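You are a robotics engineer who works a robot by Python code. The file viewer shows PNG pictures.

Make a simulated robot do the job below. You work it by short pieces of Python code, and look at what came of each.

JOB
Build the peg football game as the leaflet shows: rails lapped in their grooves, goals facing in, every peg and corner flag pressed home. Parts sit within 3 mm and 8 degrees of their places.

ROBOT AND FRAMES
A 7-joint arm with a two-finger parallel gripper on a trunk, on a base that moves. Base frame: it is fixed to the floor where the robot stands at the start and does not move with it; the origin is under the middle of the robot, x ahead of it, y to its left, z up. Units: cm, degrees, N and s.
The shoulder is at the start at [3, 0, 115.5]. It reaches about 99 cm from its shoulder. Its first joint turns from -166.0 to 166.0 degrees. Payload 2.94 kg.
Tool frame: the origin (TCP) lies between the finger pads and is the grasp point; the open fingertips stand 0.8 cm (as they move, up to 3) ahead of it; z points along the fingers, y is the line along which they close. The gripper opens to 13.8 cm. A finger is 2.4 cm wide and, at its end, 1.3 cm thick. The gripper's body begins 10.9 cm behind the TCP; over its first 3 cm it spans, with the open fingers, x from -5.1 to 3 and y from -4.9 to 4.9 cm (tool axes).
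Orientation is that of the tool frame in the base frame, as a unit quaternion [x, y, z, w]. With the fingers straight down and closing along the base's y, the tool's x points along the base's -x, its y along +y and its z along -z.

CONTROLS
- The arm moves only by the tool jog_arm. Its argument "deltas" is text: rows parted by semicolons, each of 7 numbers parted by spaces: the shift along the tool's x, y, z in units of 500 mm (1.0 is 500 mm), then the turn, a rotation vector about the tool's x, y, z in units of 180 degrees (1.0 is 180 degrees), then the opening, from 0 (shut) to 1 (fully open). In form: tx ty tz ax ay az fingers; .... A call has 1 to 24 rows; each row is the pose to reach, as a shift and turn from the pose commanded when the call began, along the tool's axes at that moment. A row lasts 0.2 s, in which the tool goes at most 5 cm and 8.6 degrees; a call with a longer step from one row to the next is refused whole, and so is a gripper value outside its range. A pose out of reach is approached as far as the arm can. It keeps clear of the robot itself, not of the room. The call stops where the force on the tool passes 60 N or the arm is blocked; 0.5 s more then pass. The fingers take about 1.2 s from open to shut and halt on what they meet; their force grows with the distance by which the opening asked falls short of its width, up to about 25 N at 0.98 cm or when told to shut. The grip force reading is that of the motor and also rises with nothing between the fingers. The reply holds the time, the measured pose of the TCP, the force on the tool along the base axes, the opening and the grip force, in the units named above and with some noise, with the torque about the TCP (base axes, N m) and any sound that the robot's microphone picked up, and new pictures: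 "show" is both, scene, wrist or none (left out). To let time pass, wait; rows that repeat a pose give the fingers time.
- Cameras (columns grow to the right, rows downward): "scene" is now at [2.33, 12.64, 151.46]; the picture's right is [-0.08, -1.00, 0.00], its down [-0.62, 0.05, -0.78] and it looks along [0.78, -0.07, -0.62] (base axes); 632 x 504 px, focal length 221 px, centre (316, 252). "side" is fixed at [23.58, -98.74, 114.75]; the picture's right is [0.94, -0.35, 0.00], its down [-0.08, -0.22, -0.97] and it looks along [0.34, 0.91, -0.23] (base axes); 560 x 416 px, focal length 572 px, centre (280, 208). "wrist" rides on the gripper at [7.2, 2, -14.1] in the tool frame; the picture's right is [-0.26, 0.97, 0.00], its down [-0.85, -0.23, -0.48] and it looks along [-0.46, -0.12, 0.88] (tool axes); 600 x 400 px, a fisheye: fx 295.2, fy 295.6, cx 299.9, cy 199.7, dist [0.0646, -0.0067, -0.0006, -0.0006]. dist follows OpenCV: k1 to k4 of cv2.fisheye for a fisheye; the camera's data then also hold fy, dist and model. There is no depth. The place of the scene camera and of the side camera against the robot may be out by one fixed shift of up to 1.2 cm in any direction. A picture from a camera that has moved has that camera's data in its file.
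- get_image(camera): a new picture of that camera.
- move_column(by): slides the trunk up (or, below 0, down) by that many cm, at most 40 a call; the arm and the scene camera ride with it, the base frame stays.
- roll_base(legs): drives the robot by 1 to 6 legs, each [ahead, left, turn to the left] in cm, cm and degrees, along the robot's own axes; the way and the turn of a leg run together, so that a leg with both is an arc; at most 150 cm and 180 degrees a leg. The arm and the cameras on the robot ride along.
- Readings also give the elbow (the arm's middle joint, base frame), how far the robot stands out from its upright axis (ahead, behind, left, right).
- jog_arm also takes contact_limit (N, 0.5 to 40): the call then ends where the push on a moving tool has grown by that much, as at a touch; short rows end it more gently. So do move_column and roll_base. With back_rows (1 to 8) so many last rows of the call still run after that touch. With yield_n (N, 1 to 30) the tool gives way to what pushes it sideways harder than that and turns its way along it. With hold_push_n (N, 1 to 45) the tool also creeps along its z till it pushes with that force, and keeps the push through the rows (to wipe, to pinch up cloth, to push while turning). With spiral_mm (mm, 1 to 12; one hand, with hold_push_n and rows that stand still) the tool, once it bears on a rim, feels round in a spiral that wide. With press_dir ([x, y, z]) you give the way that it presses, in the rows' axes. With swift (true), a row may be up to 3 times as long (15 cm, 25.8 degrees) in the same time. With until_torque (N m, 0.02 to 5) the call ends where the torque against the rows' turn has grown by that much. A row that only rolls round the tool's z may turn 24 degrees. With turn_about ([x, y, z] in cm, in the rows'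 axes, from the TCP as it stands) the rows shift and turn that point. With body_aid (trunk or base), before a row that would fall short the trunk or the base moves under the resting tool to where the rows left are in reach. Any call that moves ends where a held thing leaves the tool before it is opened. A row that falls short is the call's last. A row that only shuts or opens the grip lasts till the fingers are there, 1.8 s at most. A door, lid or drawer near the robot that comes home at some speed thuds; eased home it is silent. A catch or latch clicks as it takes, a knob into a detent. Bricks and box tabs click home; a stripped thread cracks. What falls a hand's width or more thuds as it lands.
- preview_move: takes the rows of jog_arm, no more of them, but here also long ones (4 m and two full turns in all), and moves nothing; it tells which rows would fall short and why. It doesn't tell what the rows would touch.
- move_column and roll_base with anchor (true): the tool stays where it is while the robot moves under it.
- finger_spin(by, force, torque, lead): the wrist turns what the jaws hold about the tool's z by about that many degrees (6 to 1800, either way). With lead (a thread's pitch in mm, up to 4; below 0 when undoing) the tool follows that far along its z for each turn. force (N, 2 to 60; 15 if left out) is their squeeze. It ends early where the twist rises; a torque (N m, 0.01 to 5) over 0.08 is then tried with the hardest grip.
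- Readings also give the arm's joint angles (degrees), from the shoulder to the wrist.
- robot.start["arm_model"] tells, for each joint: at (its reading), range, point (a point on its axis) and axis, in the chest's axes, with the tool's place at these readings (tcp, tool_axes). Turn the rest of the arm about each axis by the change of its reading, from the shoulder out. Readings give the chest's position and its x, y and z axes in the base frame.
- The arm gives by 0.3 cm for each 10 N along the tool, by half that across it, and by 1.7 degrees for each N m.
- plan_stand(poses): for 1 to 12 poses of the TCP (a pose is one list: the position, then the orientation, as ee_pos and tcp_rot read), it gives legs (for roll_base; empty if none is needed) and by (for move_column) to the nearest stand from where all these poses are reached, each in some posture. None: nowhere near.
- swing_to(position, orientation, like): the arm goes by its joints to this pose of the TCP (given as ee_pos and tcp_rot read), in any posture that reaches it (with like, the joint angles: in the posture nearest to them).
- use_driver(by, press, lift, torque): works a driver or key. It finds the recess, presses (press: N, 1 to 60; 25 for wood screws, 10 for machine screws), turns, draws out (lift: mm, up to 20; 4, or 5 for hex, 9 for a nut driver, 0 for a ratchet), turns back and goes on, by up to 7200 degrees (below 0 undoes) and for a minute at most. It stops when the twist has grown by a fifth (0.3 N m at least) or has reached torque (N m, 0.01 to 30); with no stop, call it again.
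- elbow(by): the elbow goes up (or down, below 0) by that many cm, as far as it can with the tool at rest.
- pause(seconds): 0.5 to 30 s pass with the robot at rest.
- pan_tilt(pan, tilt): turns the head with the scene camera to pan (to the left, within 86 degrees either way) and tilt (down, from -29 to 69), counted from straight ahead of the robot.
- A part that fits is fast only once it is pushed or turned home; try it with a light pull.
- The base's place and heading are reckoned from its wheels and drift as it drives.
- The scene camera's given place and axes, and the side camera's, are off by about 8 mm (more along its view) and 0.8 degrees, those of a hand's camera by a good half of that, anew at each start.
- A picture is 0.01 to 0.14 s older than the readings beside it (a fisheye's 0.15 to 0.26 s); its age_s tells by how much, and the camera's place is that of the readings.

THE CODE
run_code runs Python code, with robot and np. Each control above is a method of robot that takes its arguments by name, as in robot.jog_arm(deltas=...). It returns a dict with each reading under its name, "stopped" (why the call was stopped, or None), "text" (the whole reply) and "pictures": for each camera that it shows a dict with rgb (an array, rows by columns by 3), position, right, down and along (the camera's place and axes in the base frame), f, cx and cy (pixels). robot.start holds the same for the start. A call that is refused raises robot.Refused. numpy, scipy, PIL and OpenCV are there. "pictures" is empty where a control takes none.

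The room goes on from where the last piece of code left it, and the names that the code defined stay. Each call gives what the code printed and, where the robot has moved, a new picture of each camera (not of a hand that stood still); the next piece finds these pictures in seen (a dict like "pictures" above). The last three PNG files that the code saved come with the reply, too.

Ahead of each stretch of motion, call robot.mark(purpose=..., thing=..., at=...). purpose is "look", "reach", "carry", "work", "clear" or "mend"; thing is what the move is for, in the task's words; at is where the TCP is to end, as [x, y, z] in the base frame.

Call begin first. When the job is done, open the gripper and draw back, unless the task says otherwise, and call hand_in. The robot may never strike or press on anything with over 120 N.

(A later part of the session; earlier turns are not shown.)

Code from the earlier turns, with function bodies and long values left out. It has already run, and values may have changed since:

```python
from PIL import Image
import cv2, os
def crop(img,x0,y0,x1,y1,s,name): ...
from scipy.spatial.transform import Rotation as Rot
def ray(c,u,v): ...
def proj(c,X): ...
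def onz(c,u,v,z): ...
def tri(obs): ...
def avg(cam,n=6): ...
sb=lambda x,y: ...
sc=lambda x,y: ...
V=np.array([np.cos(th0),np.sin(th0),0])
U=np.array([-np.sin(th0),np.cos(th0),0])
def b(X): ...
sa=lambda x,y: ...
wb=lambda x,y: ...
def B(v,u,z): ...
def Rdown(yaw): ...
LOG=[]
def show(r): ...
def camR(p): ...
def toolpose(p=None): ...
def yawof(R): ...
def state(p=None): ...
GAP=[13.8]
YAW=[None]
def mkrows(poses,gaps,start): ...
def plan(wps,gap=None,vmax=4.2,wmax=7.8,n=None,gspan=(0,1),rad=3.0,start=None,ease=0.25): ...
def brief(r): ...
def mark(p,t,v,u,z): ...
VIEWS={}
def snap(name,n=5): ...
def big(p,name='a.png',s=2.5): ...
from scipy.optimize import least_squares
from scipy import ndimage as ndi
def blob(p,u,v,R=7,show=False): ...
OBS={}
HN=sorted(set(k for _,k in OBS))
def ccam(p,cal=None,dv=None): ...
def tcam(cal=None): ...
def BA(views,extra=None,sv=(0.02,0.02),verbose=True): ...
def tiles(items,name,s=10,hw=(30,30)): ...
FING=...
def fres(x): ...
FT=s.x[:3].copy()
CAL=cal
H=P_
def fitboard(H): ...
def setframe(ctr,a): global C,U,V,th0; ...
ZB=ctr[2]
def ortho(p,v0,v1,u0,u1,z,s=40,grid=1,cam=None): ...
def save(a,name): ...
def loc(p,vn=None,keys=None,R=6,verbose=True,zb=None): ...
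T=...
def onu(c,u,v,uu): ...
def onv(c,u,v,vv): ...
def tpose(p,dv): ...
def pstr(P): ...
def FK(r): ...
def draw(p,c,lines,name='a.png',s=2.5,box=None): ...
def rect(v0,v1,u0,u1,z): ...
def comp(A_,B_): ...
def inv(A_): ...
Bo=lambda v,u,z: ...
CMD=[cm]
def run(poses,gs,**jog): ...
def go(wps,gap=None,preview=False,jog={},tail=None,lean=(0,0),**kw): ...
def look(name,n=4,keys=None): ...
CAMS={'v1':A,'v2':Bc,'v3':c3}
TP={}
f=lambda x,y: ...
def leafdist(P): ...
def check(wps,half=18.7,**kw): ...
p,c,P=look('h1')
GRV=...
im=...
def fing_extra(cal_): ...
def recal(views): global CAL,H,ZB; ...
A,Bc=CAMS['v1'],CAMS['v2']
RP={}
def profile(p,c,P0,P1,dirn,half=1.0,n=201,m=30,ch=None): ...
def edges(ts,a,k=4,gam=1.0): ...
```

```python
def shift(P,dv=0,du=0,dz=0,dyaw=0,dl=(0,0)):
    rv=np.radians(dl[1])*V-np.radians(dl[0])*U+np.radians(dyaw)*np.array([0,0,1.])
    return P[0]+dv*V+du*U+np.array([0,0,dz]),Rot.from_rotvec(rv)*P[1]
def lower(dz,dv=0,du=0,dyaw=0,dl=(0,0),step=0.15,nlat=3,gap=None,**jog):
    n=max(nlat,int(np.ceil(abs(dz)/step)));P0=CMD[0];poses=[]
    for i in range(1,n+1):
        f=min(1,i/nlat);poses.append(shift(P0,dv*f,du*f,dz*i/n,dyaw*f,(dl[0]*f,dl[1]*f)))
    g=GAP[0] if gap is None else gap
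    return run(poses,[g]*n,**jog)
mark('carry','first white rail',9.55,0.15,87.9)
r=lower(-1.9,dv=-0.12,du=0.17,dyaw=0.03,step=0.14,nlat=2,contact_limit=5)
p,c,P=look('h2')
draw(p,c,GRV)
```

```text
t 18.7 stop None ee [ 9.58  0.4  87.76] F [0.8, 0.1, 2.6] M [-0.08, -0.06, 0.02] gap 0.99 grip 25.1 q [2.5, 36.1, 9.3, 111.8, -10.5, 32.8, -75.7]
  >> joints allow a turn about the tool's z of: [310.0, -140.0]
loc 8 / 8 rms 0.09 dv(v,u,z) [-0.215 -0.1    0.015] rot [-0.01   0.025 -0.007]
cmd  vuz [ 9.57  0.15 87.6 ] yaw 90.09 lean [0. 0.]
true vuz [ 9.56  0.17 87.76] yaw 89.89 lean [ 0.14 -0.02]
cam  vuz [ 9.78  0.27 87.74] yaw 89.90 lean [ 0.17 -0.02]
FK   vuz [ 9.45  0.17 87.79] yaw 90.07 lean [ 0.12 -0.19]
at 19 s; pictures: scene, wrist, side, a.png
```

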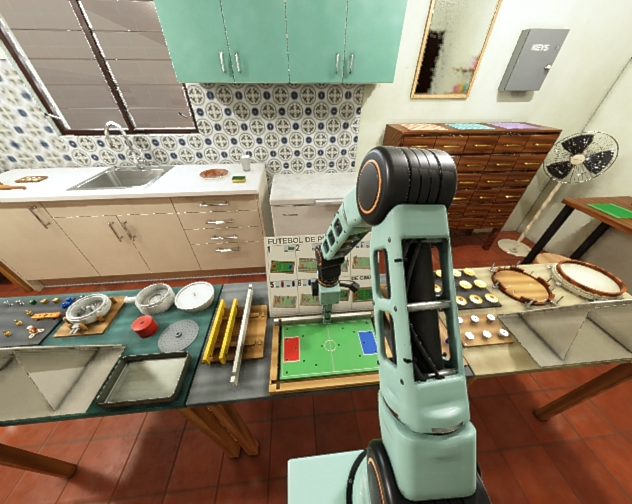

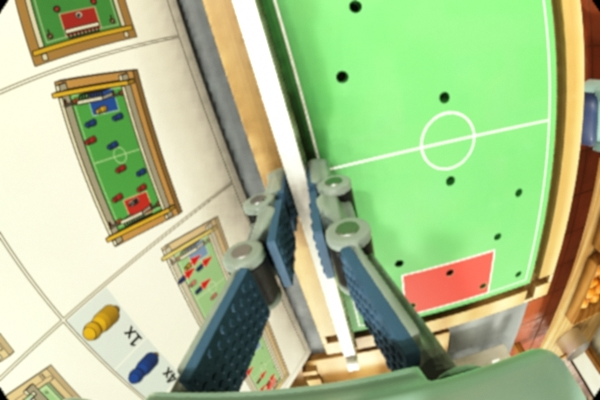

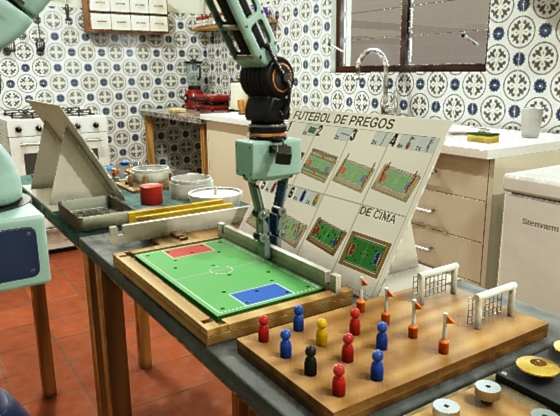

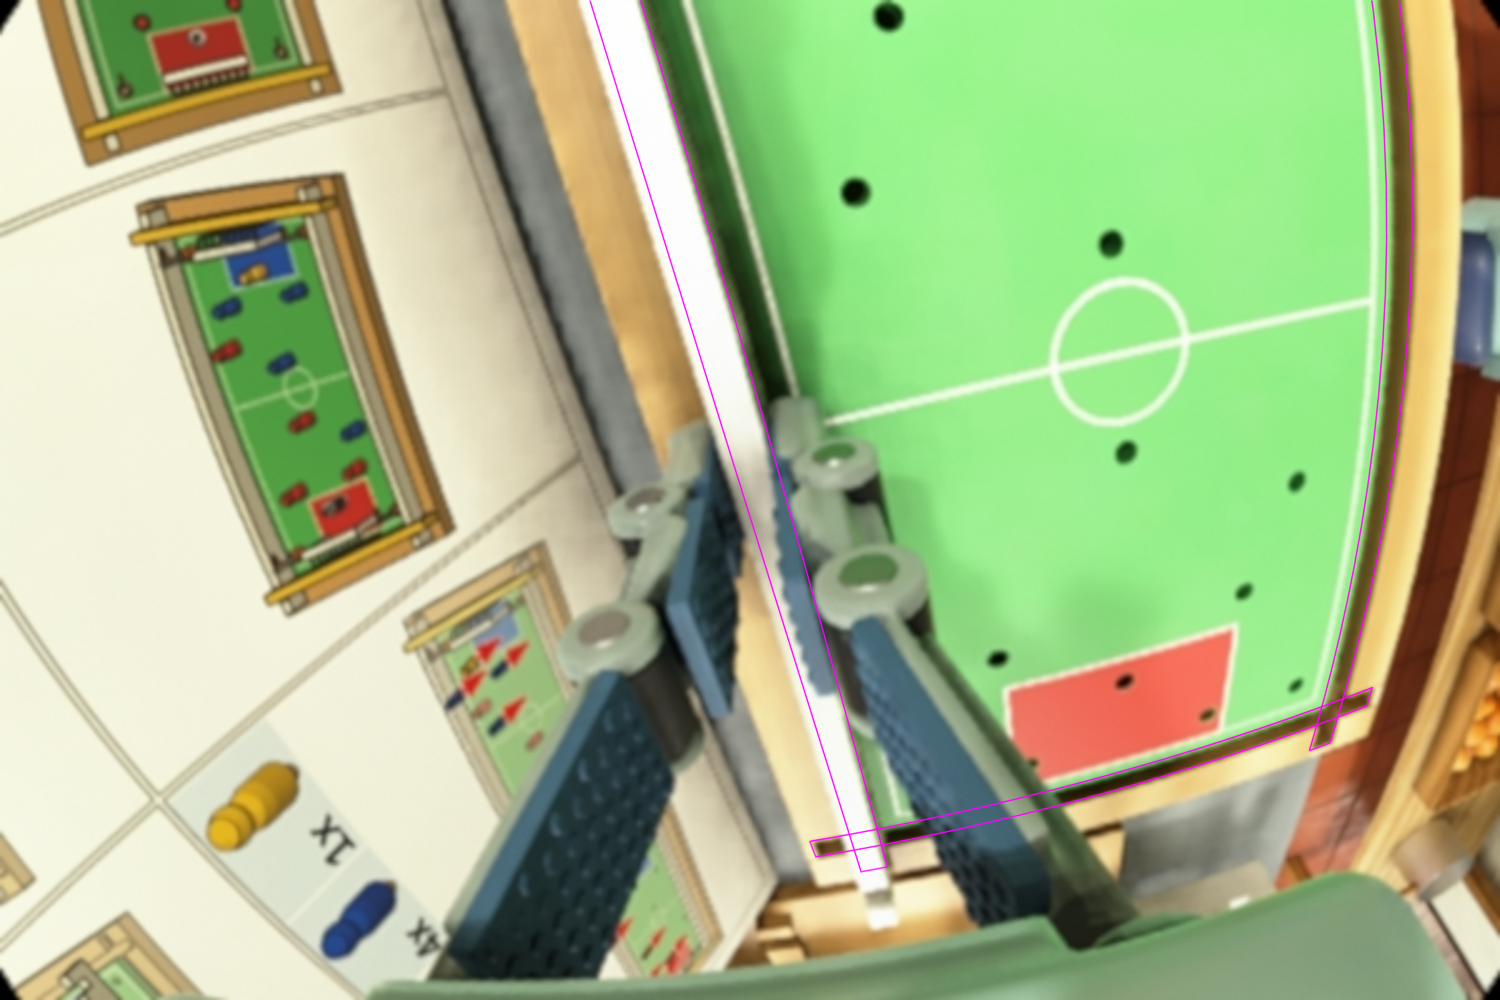

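```python
mark('work','first white rail',9.55,0.15,87.7)
r=lower(-0.35,step=0.12)
p,c,P=look('h3')
D2=avg('side');crop(D2['rgb'],190,190,370,320,7,'b.png')
```

```text
t 19.6 stop None ee [ 9.56  0.39 87.75] F [-1.9, -0.1, 14.5] M [-0.12, 0.05, 0.05] gap 0.99 grip 24.8 q [2.5, 36.3, 9.4, 111.6, -10.5, 32.8, -75.8]
  >> joints allow a turn about the tool's z of: [310.0, -140.0]
loc 7 / 7 rms 0.07 dv(v,u,z) [-0.222 -0.127 -0.007] rot [-0.012  0.002  0.01 ]
cmd  vuz [ 9.57  0.15 87.25] yaw 90.09 lean [0. 0.]
true vuz [ 9.55  0.14 87.73] yaw 89.95 lean [0.16 0.01]
cam  vuz [ 9.77  0.27 87.74] yaw 89.94 lean [0.17 0.02]
FK   vuz [ 9.61  0.36 87.8 ] yaw 90.23 lean [ 0.18 -0.1 ]
at 20 s; pictures: scene, wrist, side, b.png
```

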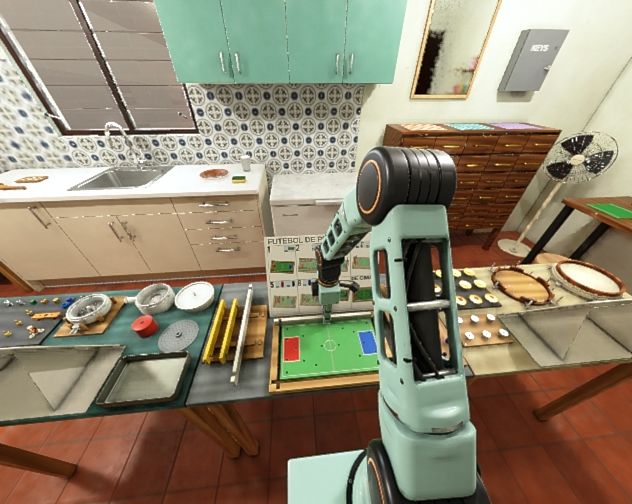

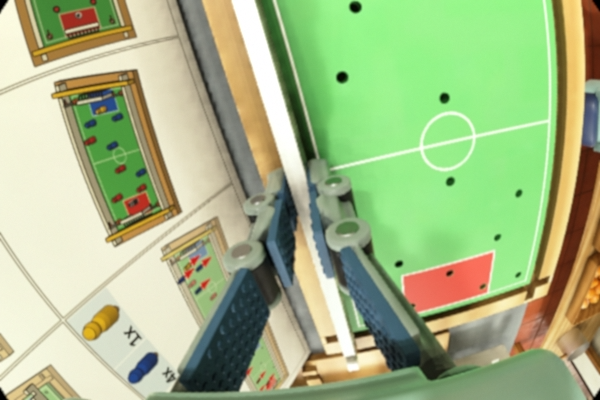

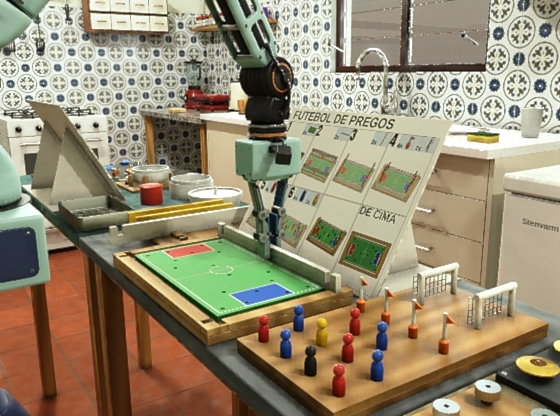

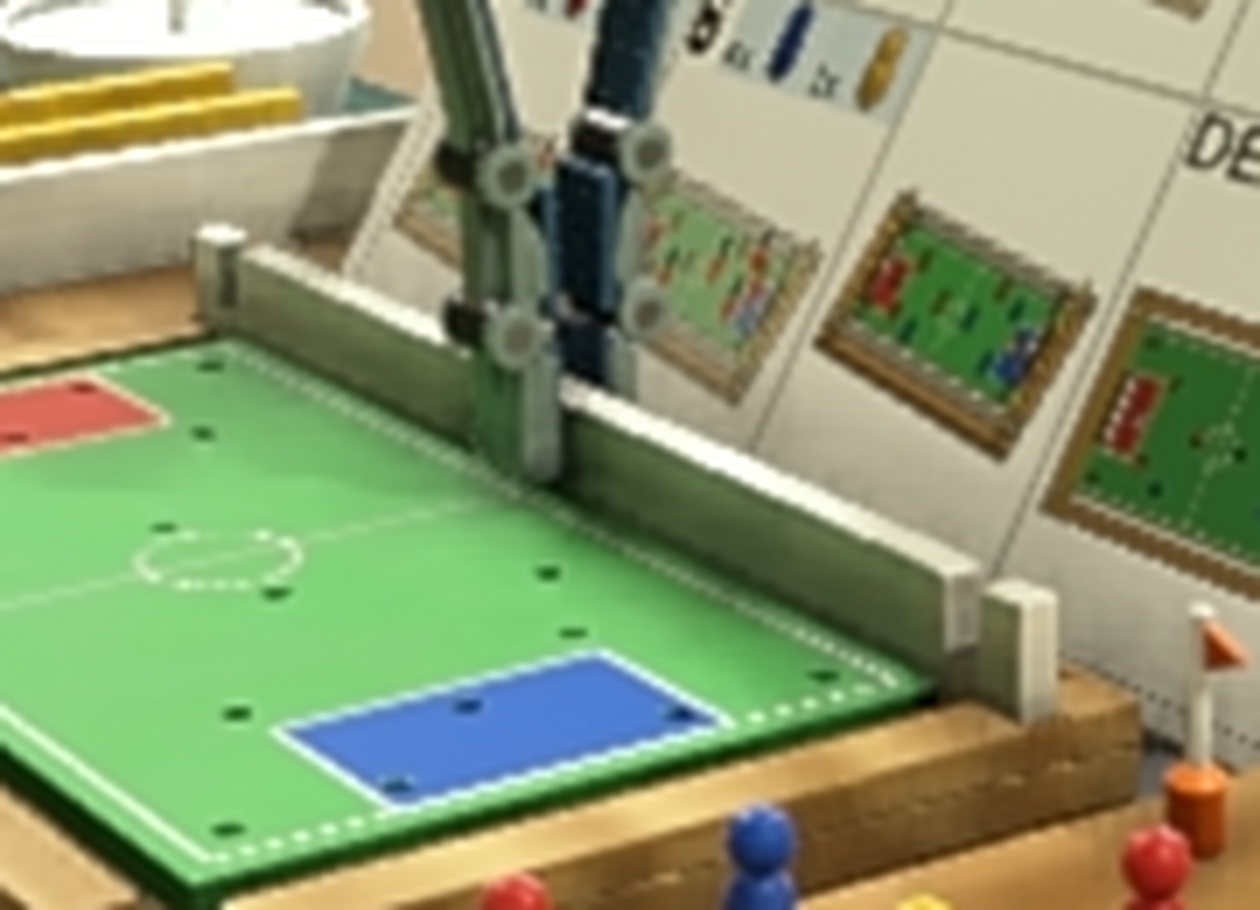

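```python
def release_go(wps,gopen,relief=0.4,gap=None,**kw):
    P1=shift(CMD[0],dz=relief);g0=GAP[0];GAP[0]=gopen
    poses,gs,st,yend=plan(wps,gap,start=P1,**kw)
    r=run([P1,P1]+poses,[g0,gopen]+gs);YAW[0]=yend;return r
mark('clear','first white rail',9.55,0.15,91.5)
r=release_go([(9.55,0.15,92.5,90),(8,15,93.5,45),(9.3,29.0,92.5,0),(9.3,29.0,87.7,0.1)],2.6,vmax=3.8,wmax=7.8) if False else None
def cmdb(): return (*b(CMD[0][0]),YAW[0])
def release_reach(thing0,thing1,wps,gopen,relief=0.4,gap=None,**kw):
    mark('clear',thing0,*wps[0][:3])
    P1=shift(CMD[0],dz=relief)
    r=robot.jog_arm(deltas=mkrows([P1,P1],[GAP[0],gopen],CMD[0]));LOG.append(r);CMD[0]=P1;GAP[0]=gopen;brief(r)
    mark('reach',thing1,*wps[-1][:3])
    return go(wps,gap,**kw)
r=release_reach('first white rail','second white rail',[(9.55,0.15,92.5,90),(8,15,93.5,45),(9.3,29.0,93,0),(9.3,29.0,87.7,0.1)],2.6,vmax=3.8)
p,c,P=look('r2')
RW=[rect(-9.25,27.91,28.65,29.65,86.5),rect(9.04,10.04,-18.58,18.58,86.92)]
draw(p,c,RW)
```

```text
t 20.3 stop None ee [ 9.61  0.21 87.62] F [-0.4, 0.0, 0.2] M [0.02, 0.02, 0.03] gap 2.61 grip 0.1 q [2.6, 36.4, 9.5, 111.5, -10.4, 33.1, -75.9]
  >> joints allow a turn about the tool's z of: [310.0, -140.0]
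t 24.1 stop None ee [ 9.4  29.13 87.69] F [0.4, 0.2, 0.5] M [0.01, -0.01, -0.02] gap 2.61 grip 0.1 q [-42.0, 48.1, -8.7, 87.2, 9.0, 45.5, 30.2]
  >> joints allow a turn about the tool's z of: [170.0, -240.0]
loc 6 / 6 rms 0.06 dv(v,u,z) [-0.013 -0.067  0.082] rot [-0.005  0.018  0.009]
cmd  vuz [ 9.3 29.  87.7] yaw 0.10 lean [0. 0.]
true vuz [ 9.38 29.22 87.62] yaw -0.03 lean [ 0.09 -0.15]
cam  vuz [ 9.39 29.29 87.54] yaw -0.03 lean [ 0.11 -0.15]
FK   vuz [ 9.4  29.18 87.61] yaw 0.10 lean [-0.06 -0.12]
at 24 s; pictures: scene, wrist, side, a.png
```

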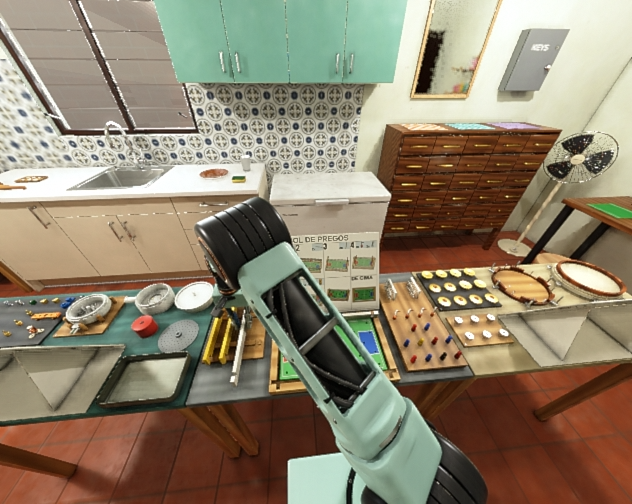

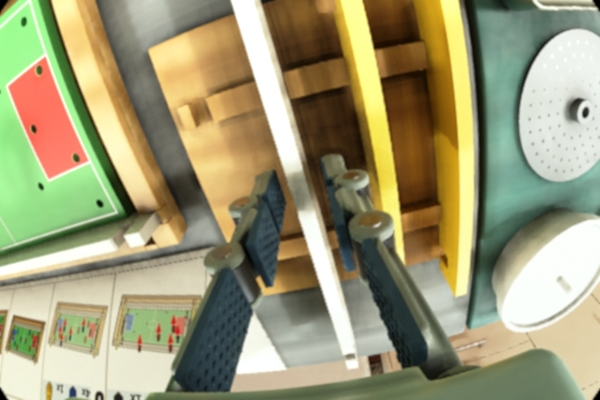

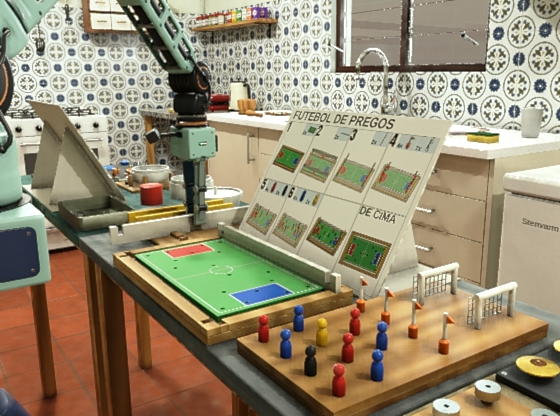

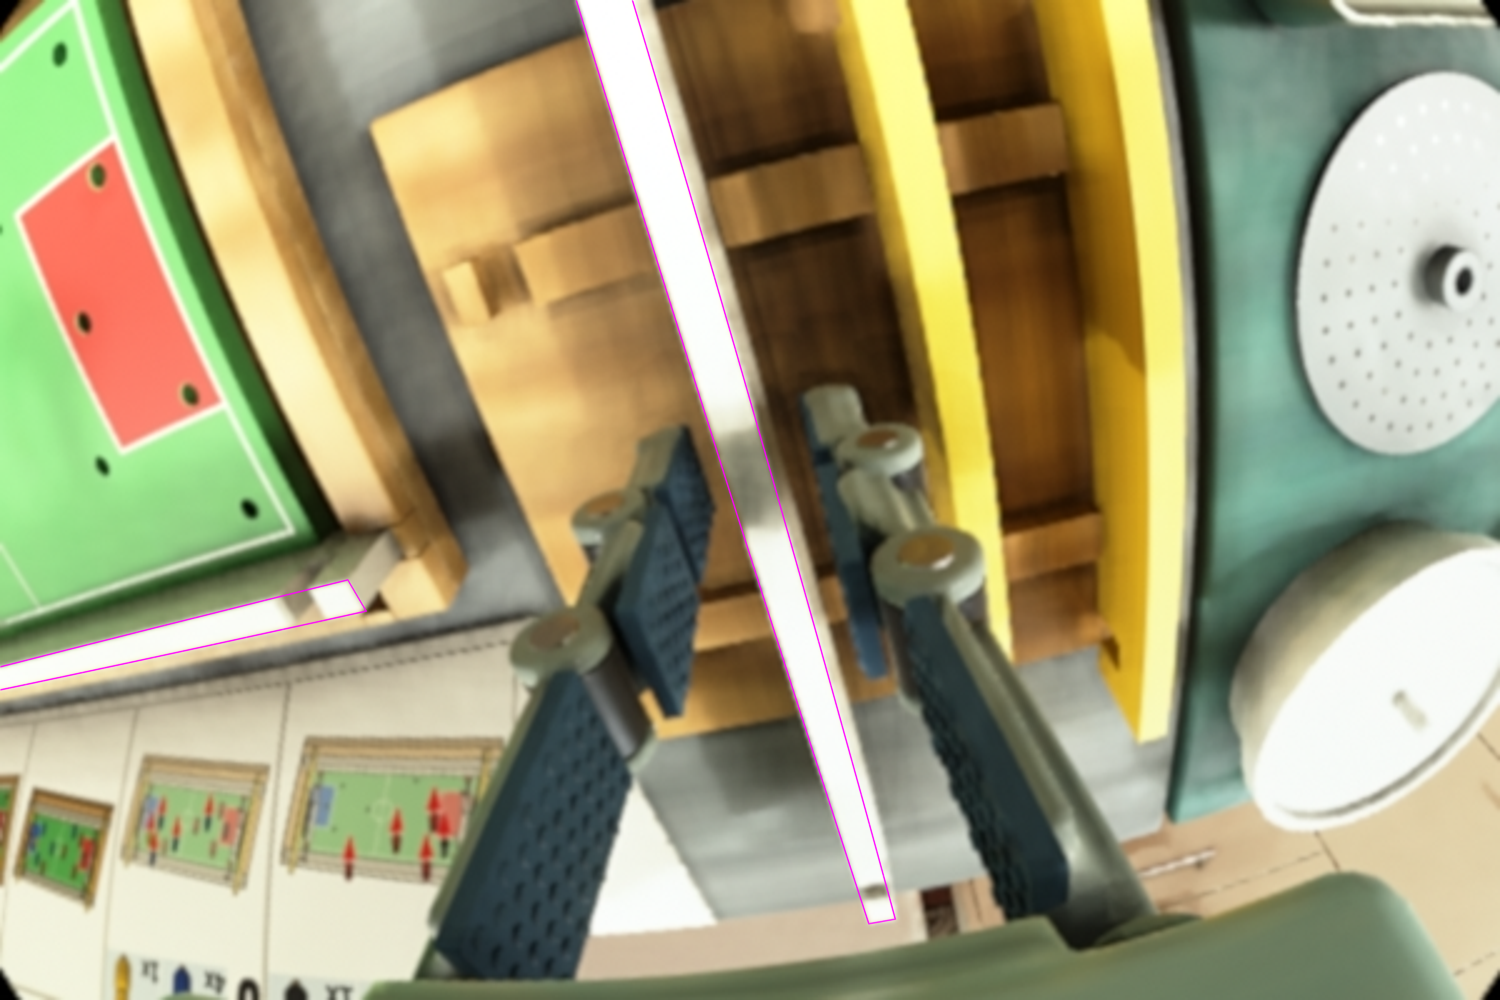

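```python
def close():
    r=robot.jog_arm(deltas='0 0 0 0 0 0 0');LOG.append(r);GAP[0]=0;brief(r);return r
r=close()
p,c,P=look('g2')
if 0.85<r['finger_gap']<1.15:
    mark('carry','second white rail',-9.54,0,89.8)
    wps=[(9.3,29.05,94,0),(1,20,94,35),(-8,4,93,85),(-9.54,0.05,92,90),(-9.54,0.05,89.8,90)]
    r=go(wps,vmax=3.4,wmax=6.5)
    p,c,P=look('h4')
    draw(p,c,GRV)
    tiles([(VIEWS['g2'],350,355),(VIEWS['h4'],350,355),(VIEWS['h1'],350,355),(VIEWS['g2'],250,30),(VIEWS['h4'],250,30),(VIEWS['h1'],250,30)],'b.png',s=9,hw=(28,30))
```

```text
t 24.9 stop None ee [ 9.42 29.11 87.7 ] F [1.5, -0.8, 0.0] M [0.01, 0.01, -0.02] gap 1.0 grip 24.7 q [-42.0, 48.1, -8.7, 87.2, 8.9, 45.5, 30.2]
  >> mean force: [0.12, 0.07, 0.04]
  >> joints allow a turn about the tool's z of: [170.0, -240.0]
loc 6 / 6 rms 0.07 dv(v,u,z) [-0.013 -0.059  0.04 ] rot [-0.002  0.015  0.005]
cmd  vuz [ 9.3 29.  87.7] yaw 0.10 lean [0. 0.]
true vuz [ 9.4  29.21 87.58] yaw -0.02 lean [ 0.11 -0.14]
cam  vuz [ 9.42 29.27 87.54] yaw -0.02 lean [ 0.13 -0.14]
FK   vuz [ 9.42 29.14 87.6 ] yaw 0.17 lean [-0.03 -0.18]
t 29.4 stop None ee [-9.28  0.29 89.84] F [-0.4, 0.7, -0.8] M [0.0, 0.02, -0.01] gap 1.0 grip 24.9 q [-2.7, 15.5, 6.8, 146.7, -6.2, 18.3, -74.6]
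  >> joints allow a turn about the tool's z of: [320.0, -160.0]
loc 6 / 6 rms 0.08 dv(v,u,z) [-0.305 -0.17  -0.035] rot [-0.017  0.008  0.006]
cmd  vuz [-9.54  0.05 89.8 ] yaw 90.00 lean [0. 0.]
true vuz [-9.5   0.2  89.75] yaw 90.11 lean [-0.32 -0.06]
cam  vuz [-9.19  0.37 89.78] yaw 90.10 lean [-0.31 -0.05]
FK   vuz [-9.3   0.2  89.79] yaw 90.24 lean [-0.28 -0.17]
at 29 s; pictures: scene, wrist, side, a.png, b.png
```

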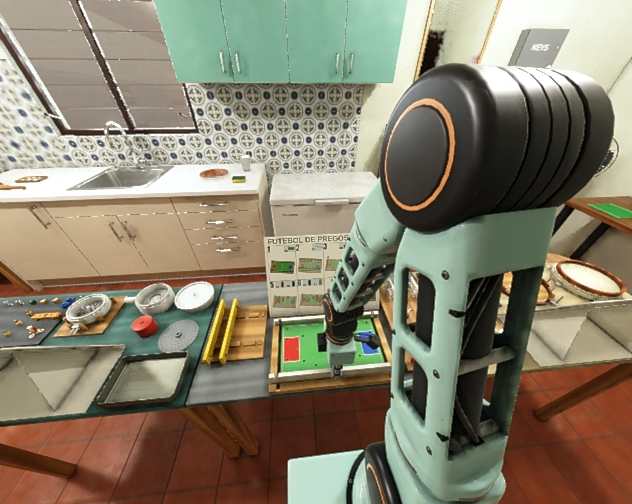

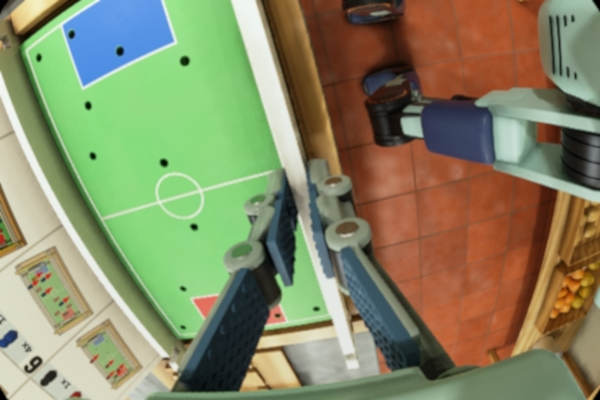

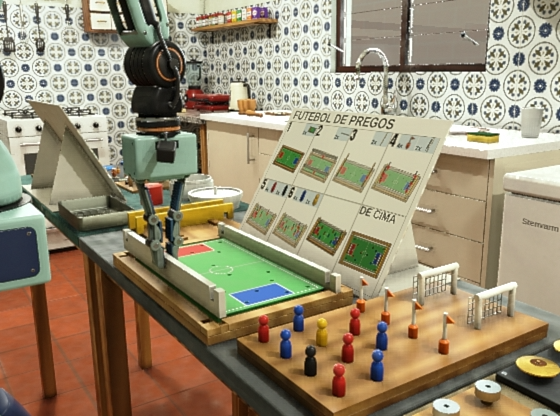

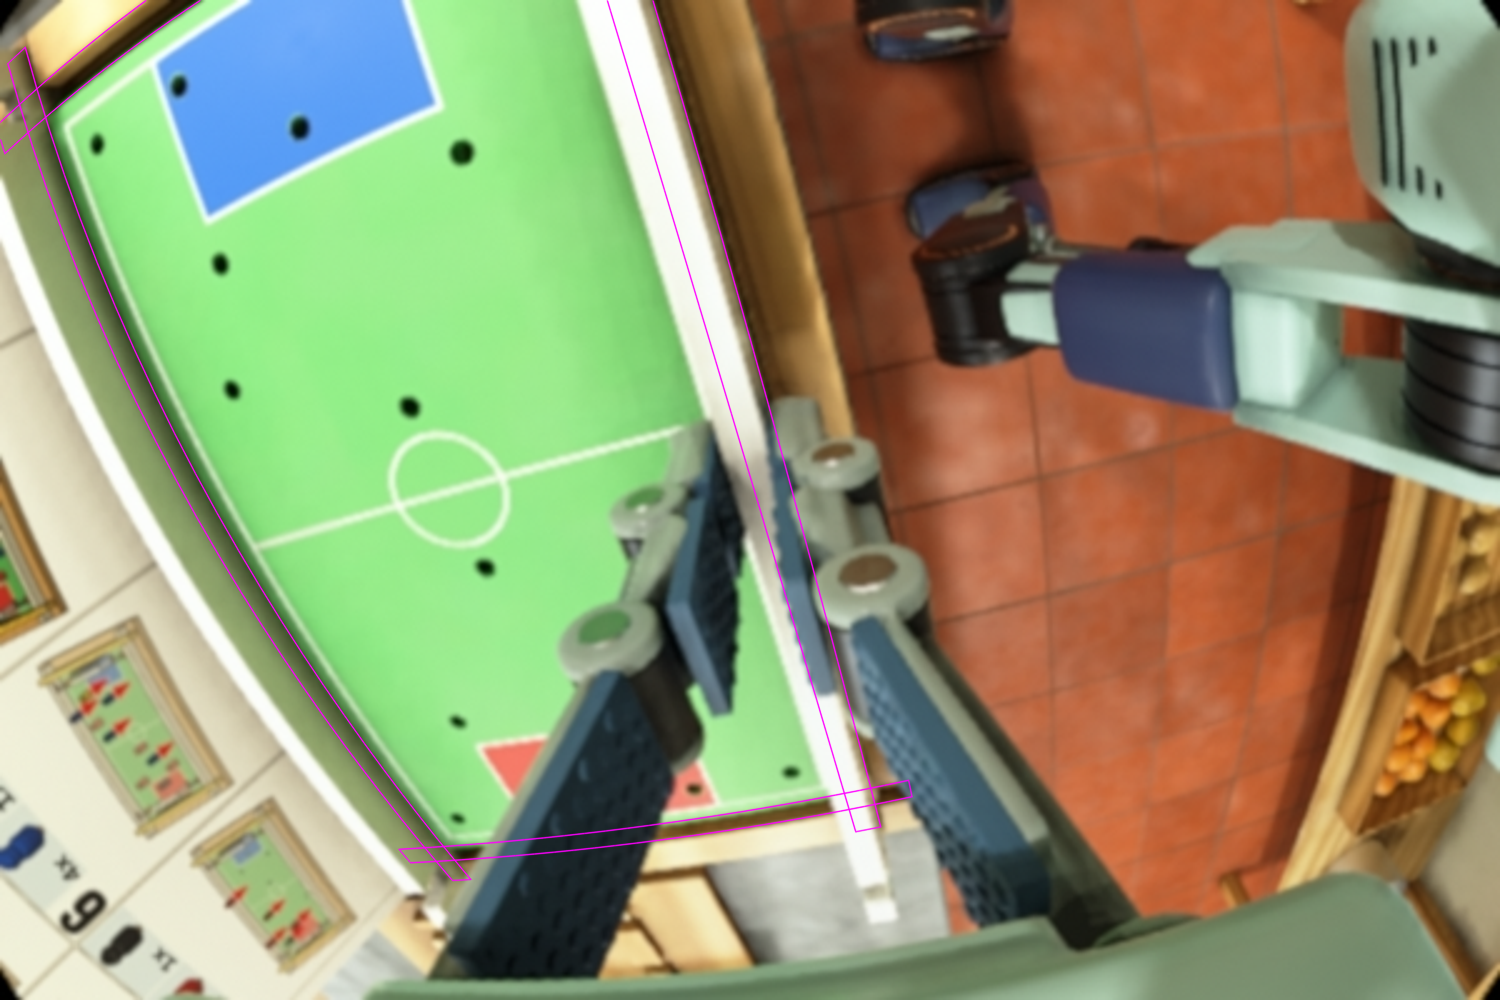

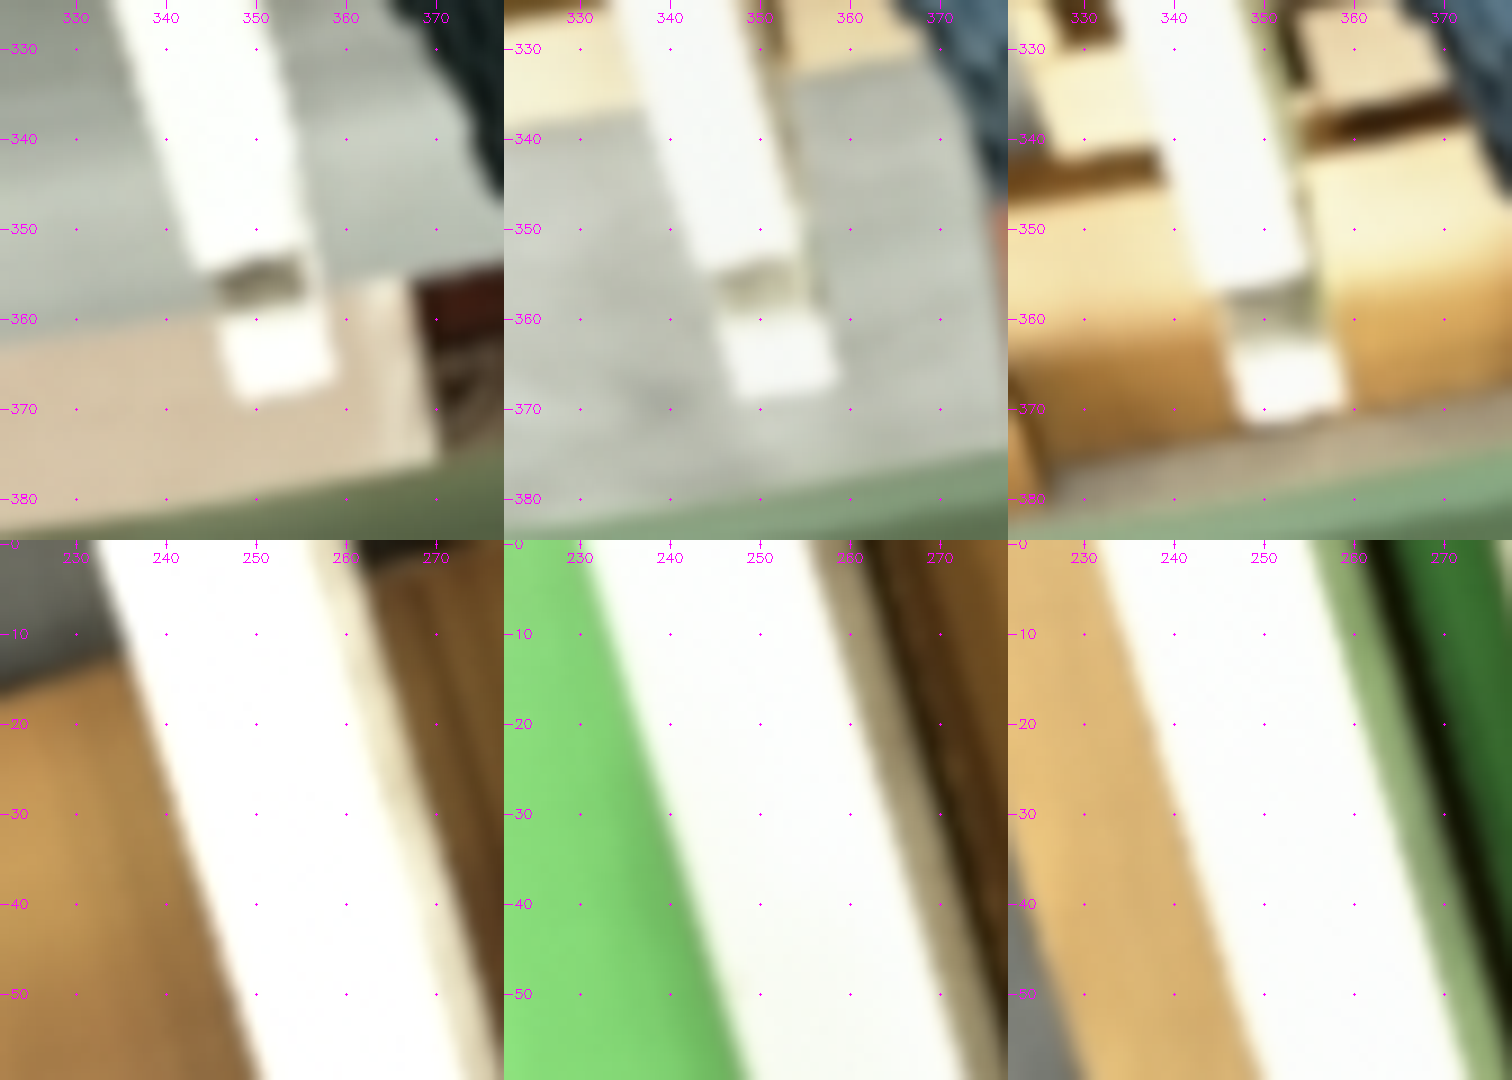

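```python
USED=set()
def loc(p,vn=None,keys=None,verbose=True,dv0=None):
    dv=np.zeros(6) if dv0 is None else dv0
    for it,tol in enumerate((8,3,2)):
        c=ccam(p,None,dv);obs={}
        for k in (keys or HN):
            if k in USED: continue
            u,v=proj(c,H[k])[0]
            if not(8<u<592 and 8<v<392): continue
            d=np.linalg.norm(H[k]-c['position']); Rr=int(np.clip(round(0.33*295/d+3),4,12))
            q=blob(p,u,v,R=Rr)
            if q and np.hypot(q[0]-u,q[1]-v)<tol and q[2]<4.5*(0.33*295/d)**2+8: obs[k]=q[:2]
        ks=list(obs)
        if not ks: print('no holes');return c,dv
        def res(x): return np.r_[((proj(ccam(p,None,x),[H[k] for k in ks])-np.array([obs[k] for k in ks]))/0.2).ravel()]
        def full(x,sc):
            r_=res(x);r_=np.sign(r_)*np.sqrt(np.log1p((r_/sc)**2))*sc
            return np.r_[r_,x[:3]/0.15,x[3:]/0.04]
        for sc in ((10,3,1.5) if it==0 else (1.5,)):
            dv=least_squares(full,dv,args=(sc,)).x
    e=(res(dv)*0.2).reshape(-1,2);good=[k for k,x in zip(ks,e) if np.hypot(*x)<0.7]
    if verbose: print('loc',len(good),'/',len(ks),'rms',np.sqrt(np.mean([x@x/2 for x in e if np.hypot(*x)<0.7])).round(2),'dv',np.round([dv[:3]@V,dv[:3]@U,dv[2]],3),'rot',dv[3:])
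    if vn:
        for k in good: OBS[(vn,k)]=obs[k]
    return ccam(p,None,dv),dv
for vn in ('h2','h3','r2','g2','h4'):
    c,dv=loc(VIEWS[vn],vn);CAMS[vn]=c;TP[vn]=tpose(VIEWS[vn],dv);print(vn,pstr(TP[vn]))
print(robot.preview_move(deltas=mkrows([shift(CMD[0],0.03,-0.12,-d) for d in (0.5,1,2,2.4)],[0]*4,CMD[0]))['text'])
```

```text
loc 9 / 9 rms 0.09 dv [-0.214 -0.102  0.021] rot [-0.008  0.012 -0.001]
h2 vuz [ 9.56  0.17 87.76] yaw 89.90 lean [ 0.16 -0.02]
loc 9 / 9 rms 0.07 dv [-0.224 -0.121 -0.012] rot [-0.009  0.002  0.014]
h3 vuz [ 9.54  0.15 87.73] yaw 89.95 lean [0.16 0.02]
loc 6 / 6 rms 0.06 dv [-0.013 -0.068  0.084] rot [-0.001  0.01   0.007]
r2 vuz [ 9.38 29.22 87.62] yaw -0.03 lean [ 0.1  -0.15]
loc 6 / 6 rms 0.08 dv [-0.013 -0.061  0.041] rot [0.001 0.008 0.003]
g2 vuz [ 9.4  29.21 87.58] yaw -0.02 lean [ 0.12 -0.14]
loc 12 / 12 rms 0.12 dv [-0.297 -0.17  -0.037] rot [-0.025  0.004  0.023]
h4 vuz [-9.49  0.2  89.75] yaw 90.12 lean [-0.32 -0.07]
every row is in reach
at 29 s; pictures: scene, wrist, side
```

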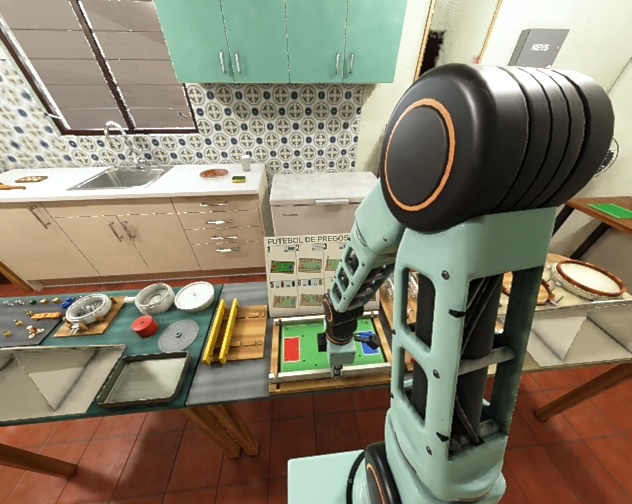

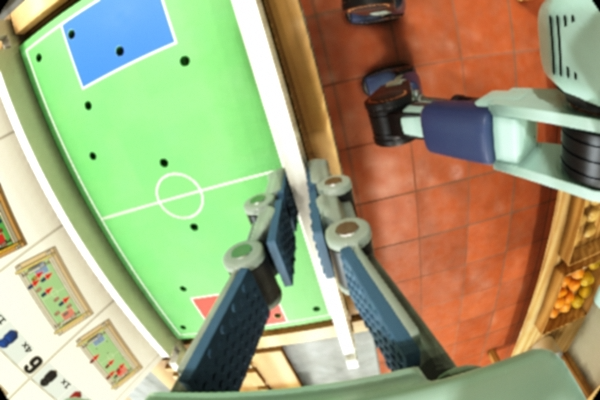

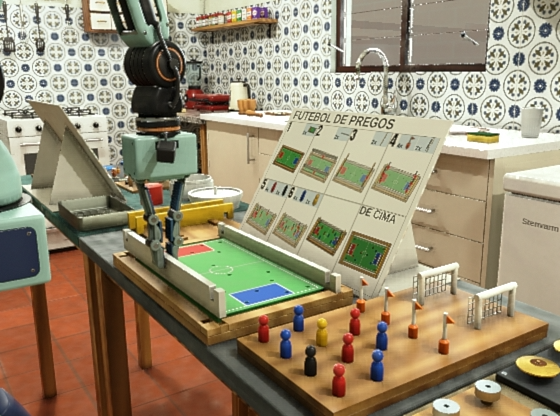

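```python
mark('carry','second white rail',-9.5,0.08,88.0)
r=lower(-2.1,dv=0.0,du=-0.12,dyaw=-0.12,step=0.14,nlat=2,contact_limit=8)
p,c,P=look('h5')
D2=avg('side');crop(D2['rgb'],100,190,370,350,5,'b.png')
```

```text
t 32.7 stop stopped in row 14: the force on the tool changed by as much as was asked; the commanded pose now lies on the row's line, as far along as the tool got ee [-9.42  0.09 88.05] F [0.3, 0.9, 0.4] M [0.08, 0.02, -0.05] gap 1.0 grip 25.0 q [-2.9, 19.2, 5.9, 146.9, -7.4, 14.4, -74.0]
  >> joints allow a turn about the tool's z of: [320.0, -160.0]
  >> stopped in row 14: the force on the tool changed by as much as was asked; the commanded pose now lies on the row's line, as far along as the tool got
loc 12 / 12 rms 0.13 dv [-0.159 -0.092  0.018] rot [-0.003  0.014  0.006]
cmd  vuz [-9.32  0.13 87.97] yaw 90.04 lean [-0.23  0.17]
true vuz [-9.48  0.03 87.99] yaw 90.05 lean [-0.24  0.17]
cam  vuz [-9.32  0.13 87.97] yaw 90.04 lean [-0.23  0.17]
FK   vuz [-9.34 -0.01 88.  ] yaw 90.14 lean [-0.31  0.06]
at 33 s; pictures: scene, wrist, side, b.png
```

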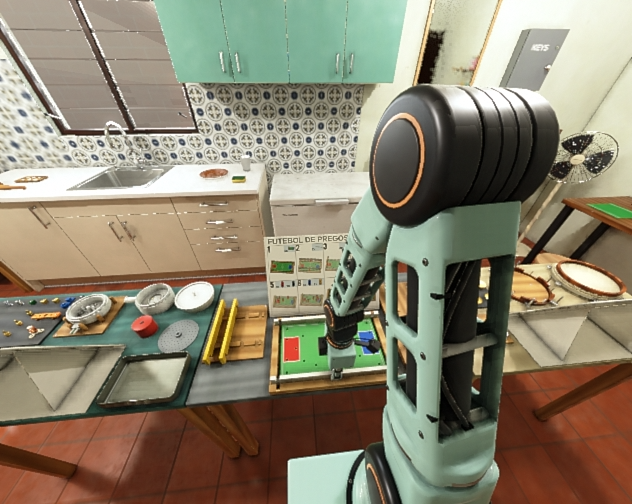

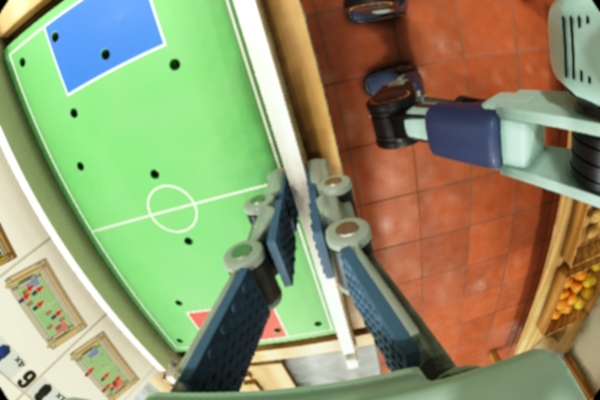

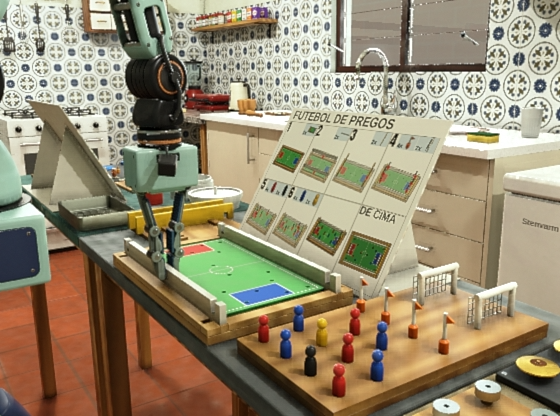

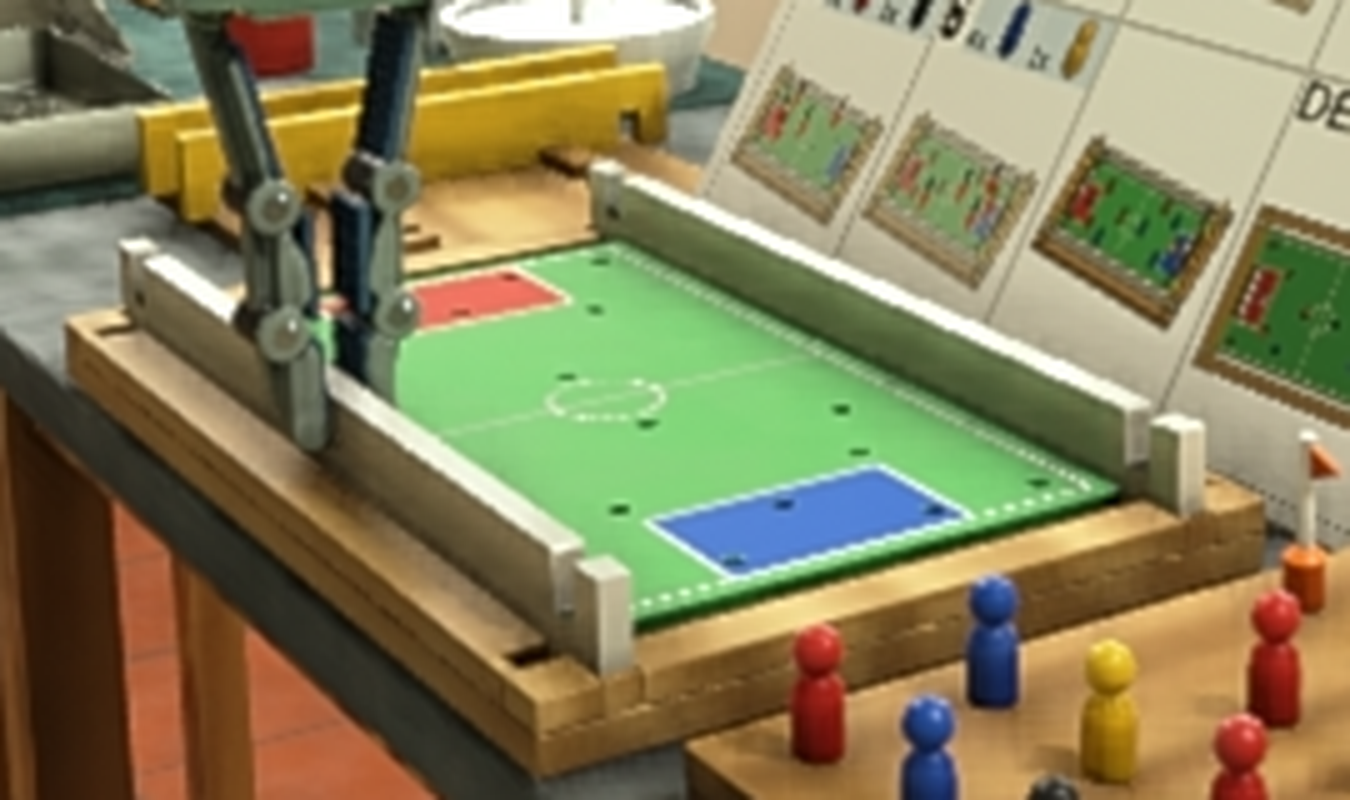

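```python
def run(poses,gs,**jog):
    nch=int(np.ceil(len(poses)/24)); per=int(np.ceil(len(poses)/nch))
    for i in range(0,len(poses),per):
        st=CMD[0]
        r=robot.jog_arm(deltas=mkrows(poses[i:i+per],gs[i:i+per],st),**jog); LOG.append(r)
        CMD[0]=poses[min(i+per,len(poses))-1]
        if r['stopped']: break
    GAP[0]=gs[-1]
    brief(r)
    if r['stopped']:
        Xa=(toolpose()[0]+np.array(r['ee_pos']))/2
        seq=[st]+poses[i:i+per];best=None
        for a_,b_ in zip(seq[:-1],seq[1:]):
            d=b_[0]-a_[0];t=np.clip((Xa-a_[0])@d/max(d@d,1e-9),0,1);X=a_[0]+t*d;e=np.linalg.norm((X-Xa)*[.3,.3,1])
            if best is None or e<best[0]: best=(e,(X,b_[1]))
        CMD[0]=best[1]
    return r
def brief(r):
    print('t',r['t'],'ee',np.round(b(r['ee_pos']),2),'F',r['wrist_force'],'M',r['moment'],'gap',r['finger_gap'],'grip',r['gripper_force'],'q',r['joint angles'])
    known=('t:','ee_pos','tcp_rot','wrist_force','moment','finger_gap','gripper_force','joint angles','elbow','trunk travel','robot x','stands out','chest','head pan','joints allow')
    for l in r['text'].split('\n'):
        if not l.startswith(known): print('  >>',l)
CMD[0]=(B(-9.54,-0.07,88.0),Rdown(89.88))
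r=release_reach('second white rail','first yellow rail',[(-9.54,-0.07,92.7,90),(1,17,93.5,45),(9.25,33.85,93,0),(9.25,33.85,87.7,0.1)],2.6,relief=0.0,vmax=3.8)
p,c,P=look('r3')
RY=[rect(-2.22,20.88,33.5,34.5,86.48),rect(-2.22,20.88,38.35,39.35,86.48),rect(9.04,10.04,-18.58,18.58,86.92),rect(-10.04,-9.04,-18.58,18.58,86.92)]
draw(p,c,RY)
```

```text
t 33.4 ee [-9.42  0.08 88.05] F [0.6, -0.5, 0.6] M [0.01, -0.05, -0.02] gap 2.61 grip 0.1 q [-3.0, 19.2, 5.9, 146.9, -7.4, 14.4, -74.0]
  >> mean force: [0.15, -0.15, -0.18]
t 37.2 ee [ 9.22 34.07 87.44] F [0.7, 0.0, -0.5] M [0.0, 0.0, 0.0] gap 2.61 grip 0.1 q [-44.0, 51.9, -6.6, 79.2, 7.1, 49.4, 35.2]
loc 3 / 3 rms 0.07 dv [0.012 0.053 0.049] rot [-0.    -0.002 -0.004]
cmd  vuz [ 9.25 33.85 87.7 ] yaw 0.10 lean [0. 0.]
true vuz [ 9.18 34.14 87.58] yaw 0.34 lean [-0.21  0.1 ]
cam  vuz [ 9.17 34.09 87.53] yaw 0.34 lean [-0.21  0.1 ]
FK   vuz [ 9.28 34.05 87.53] yaw 0.56 lean [-0.21  0.08]
at 37 s; pictures: scene, wrist, side, a.png
```

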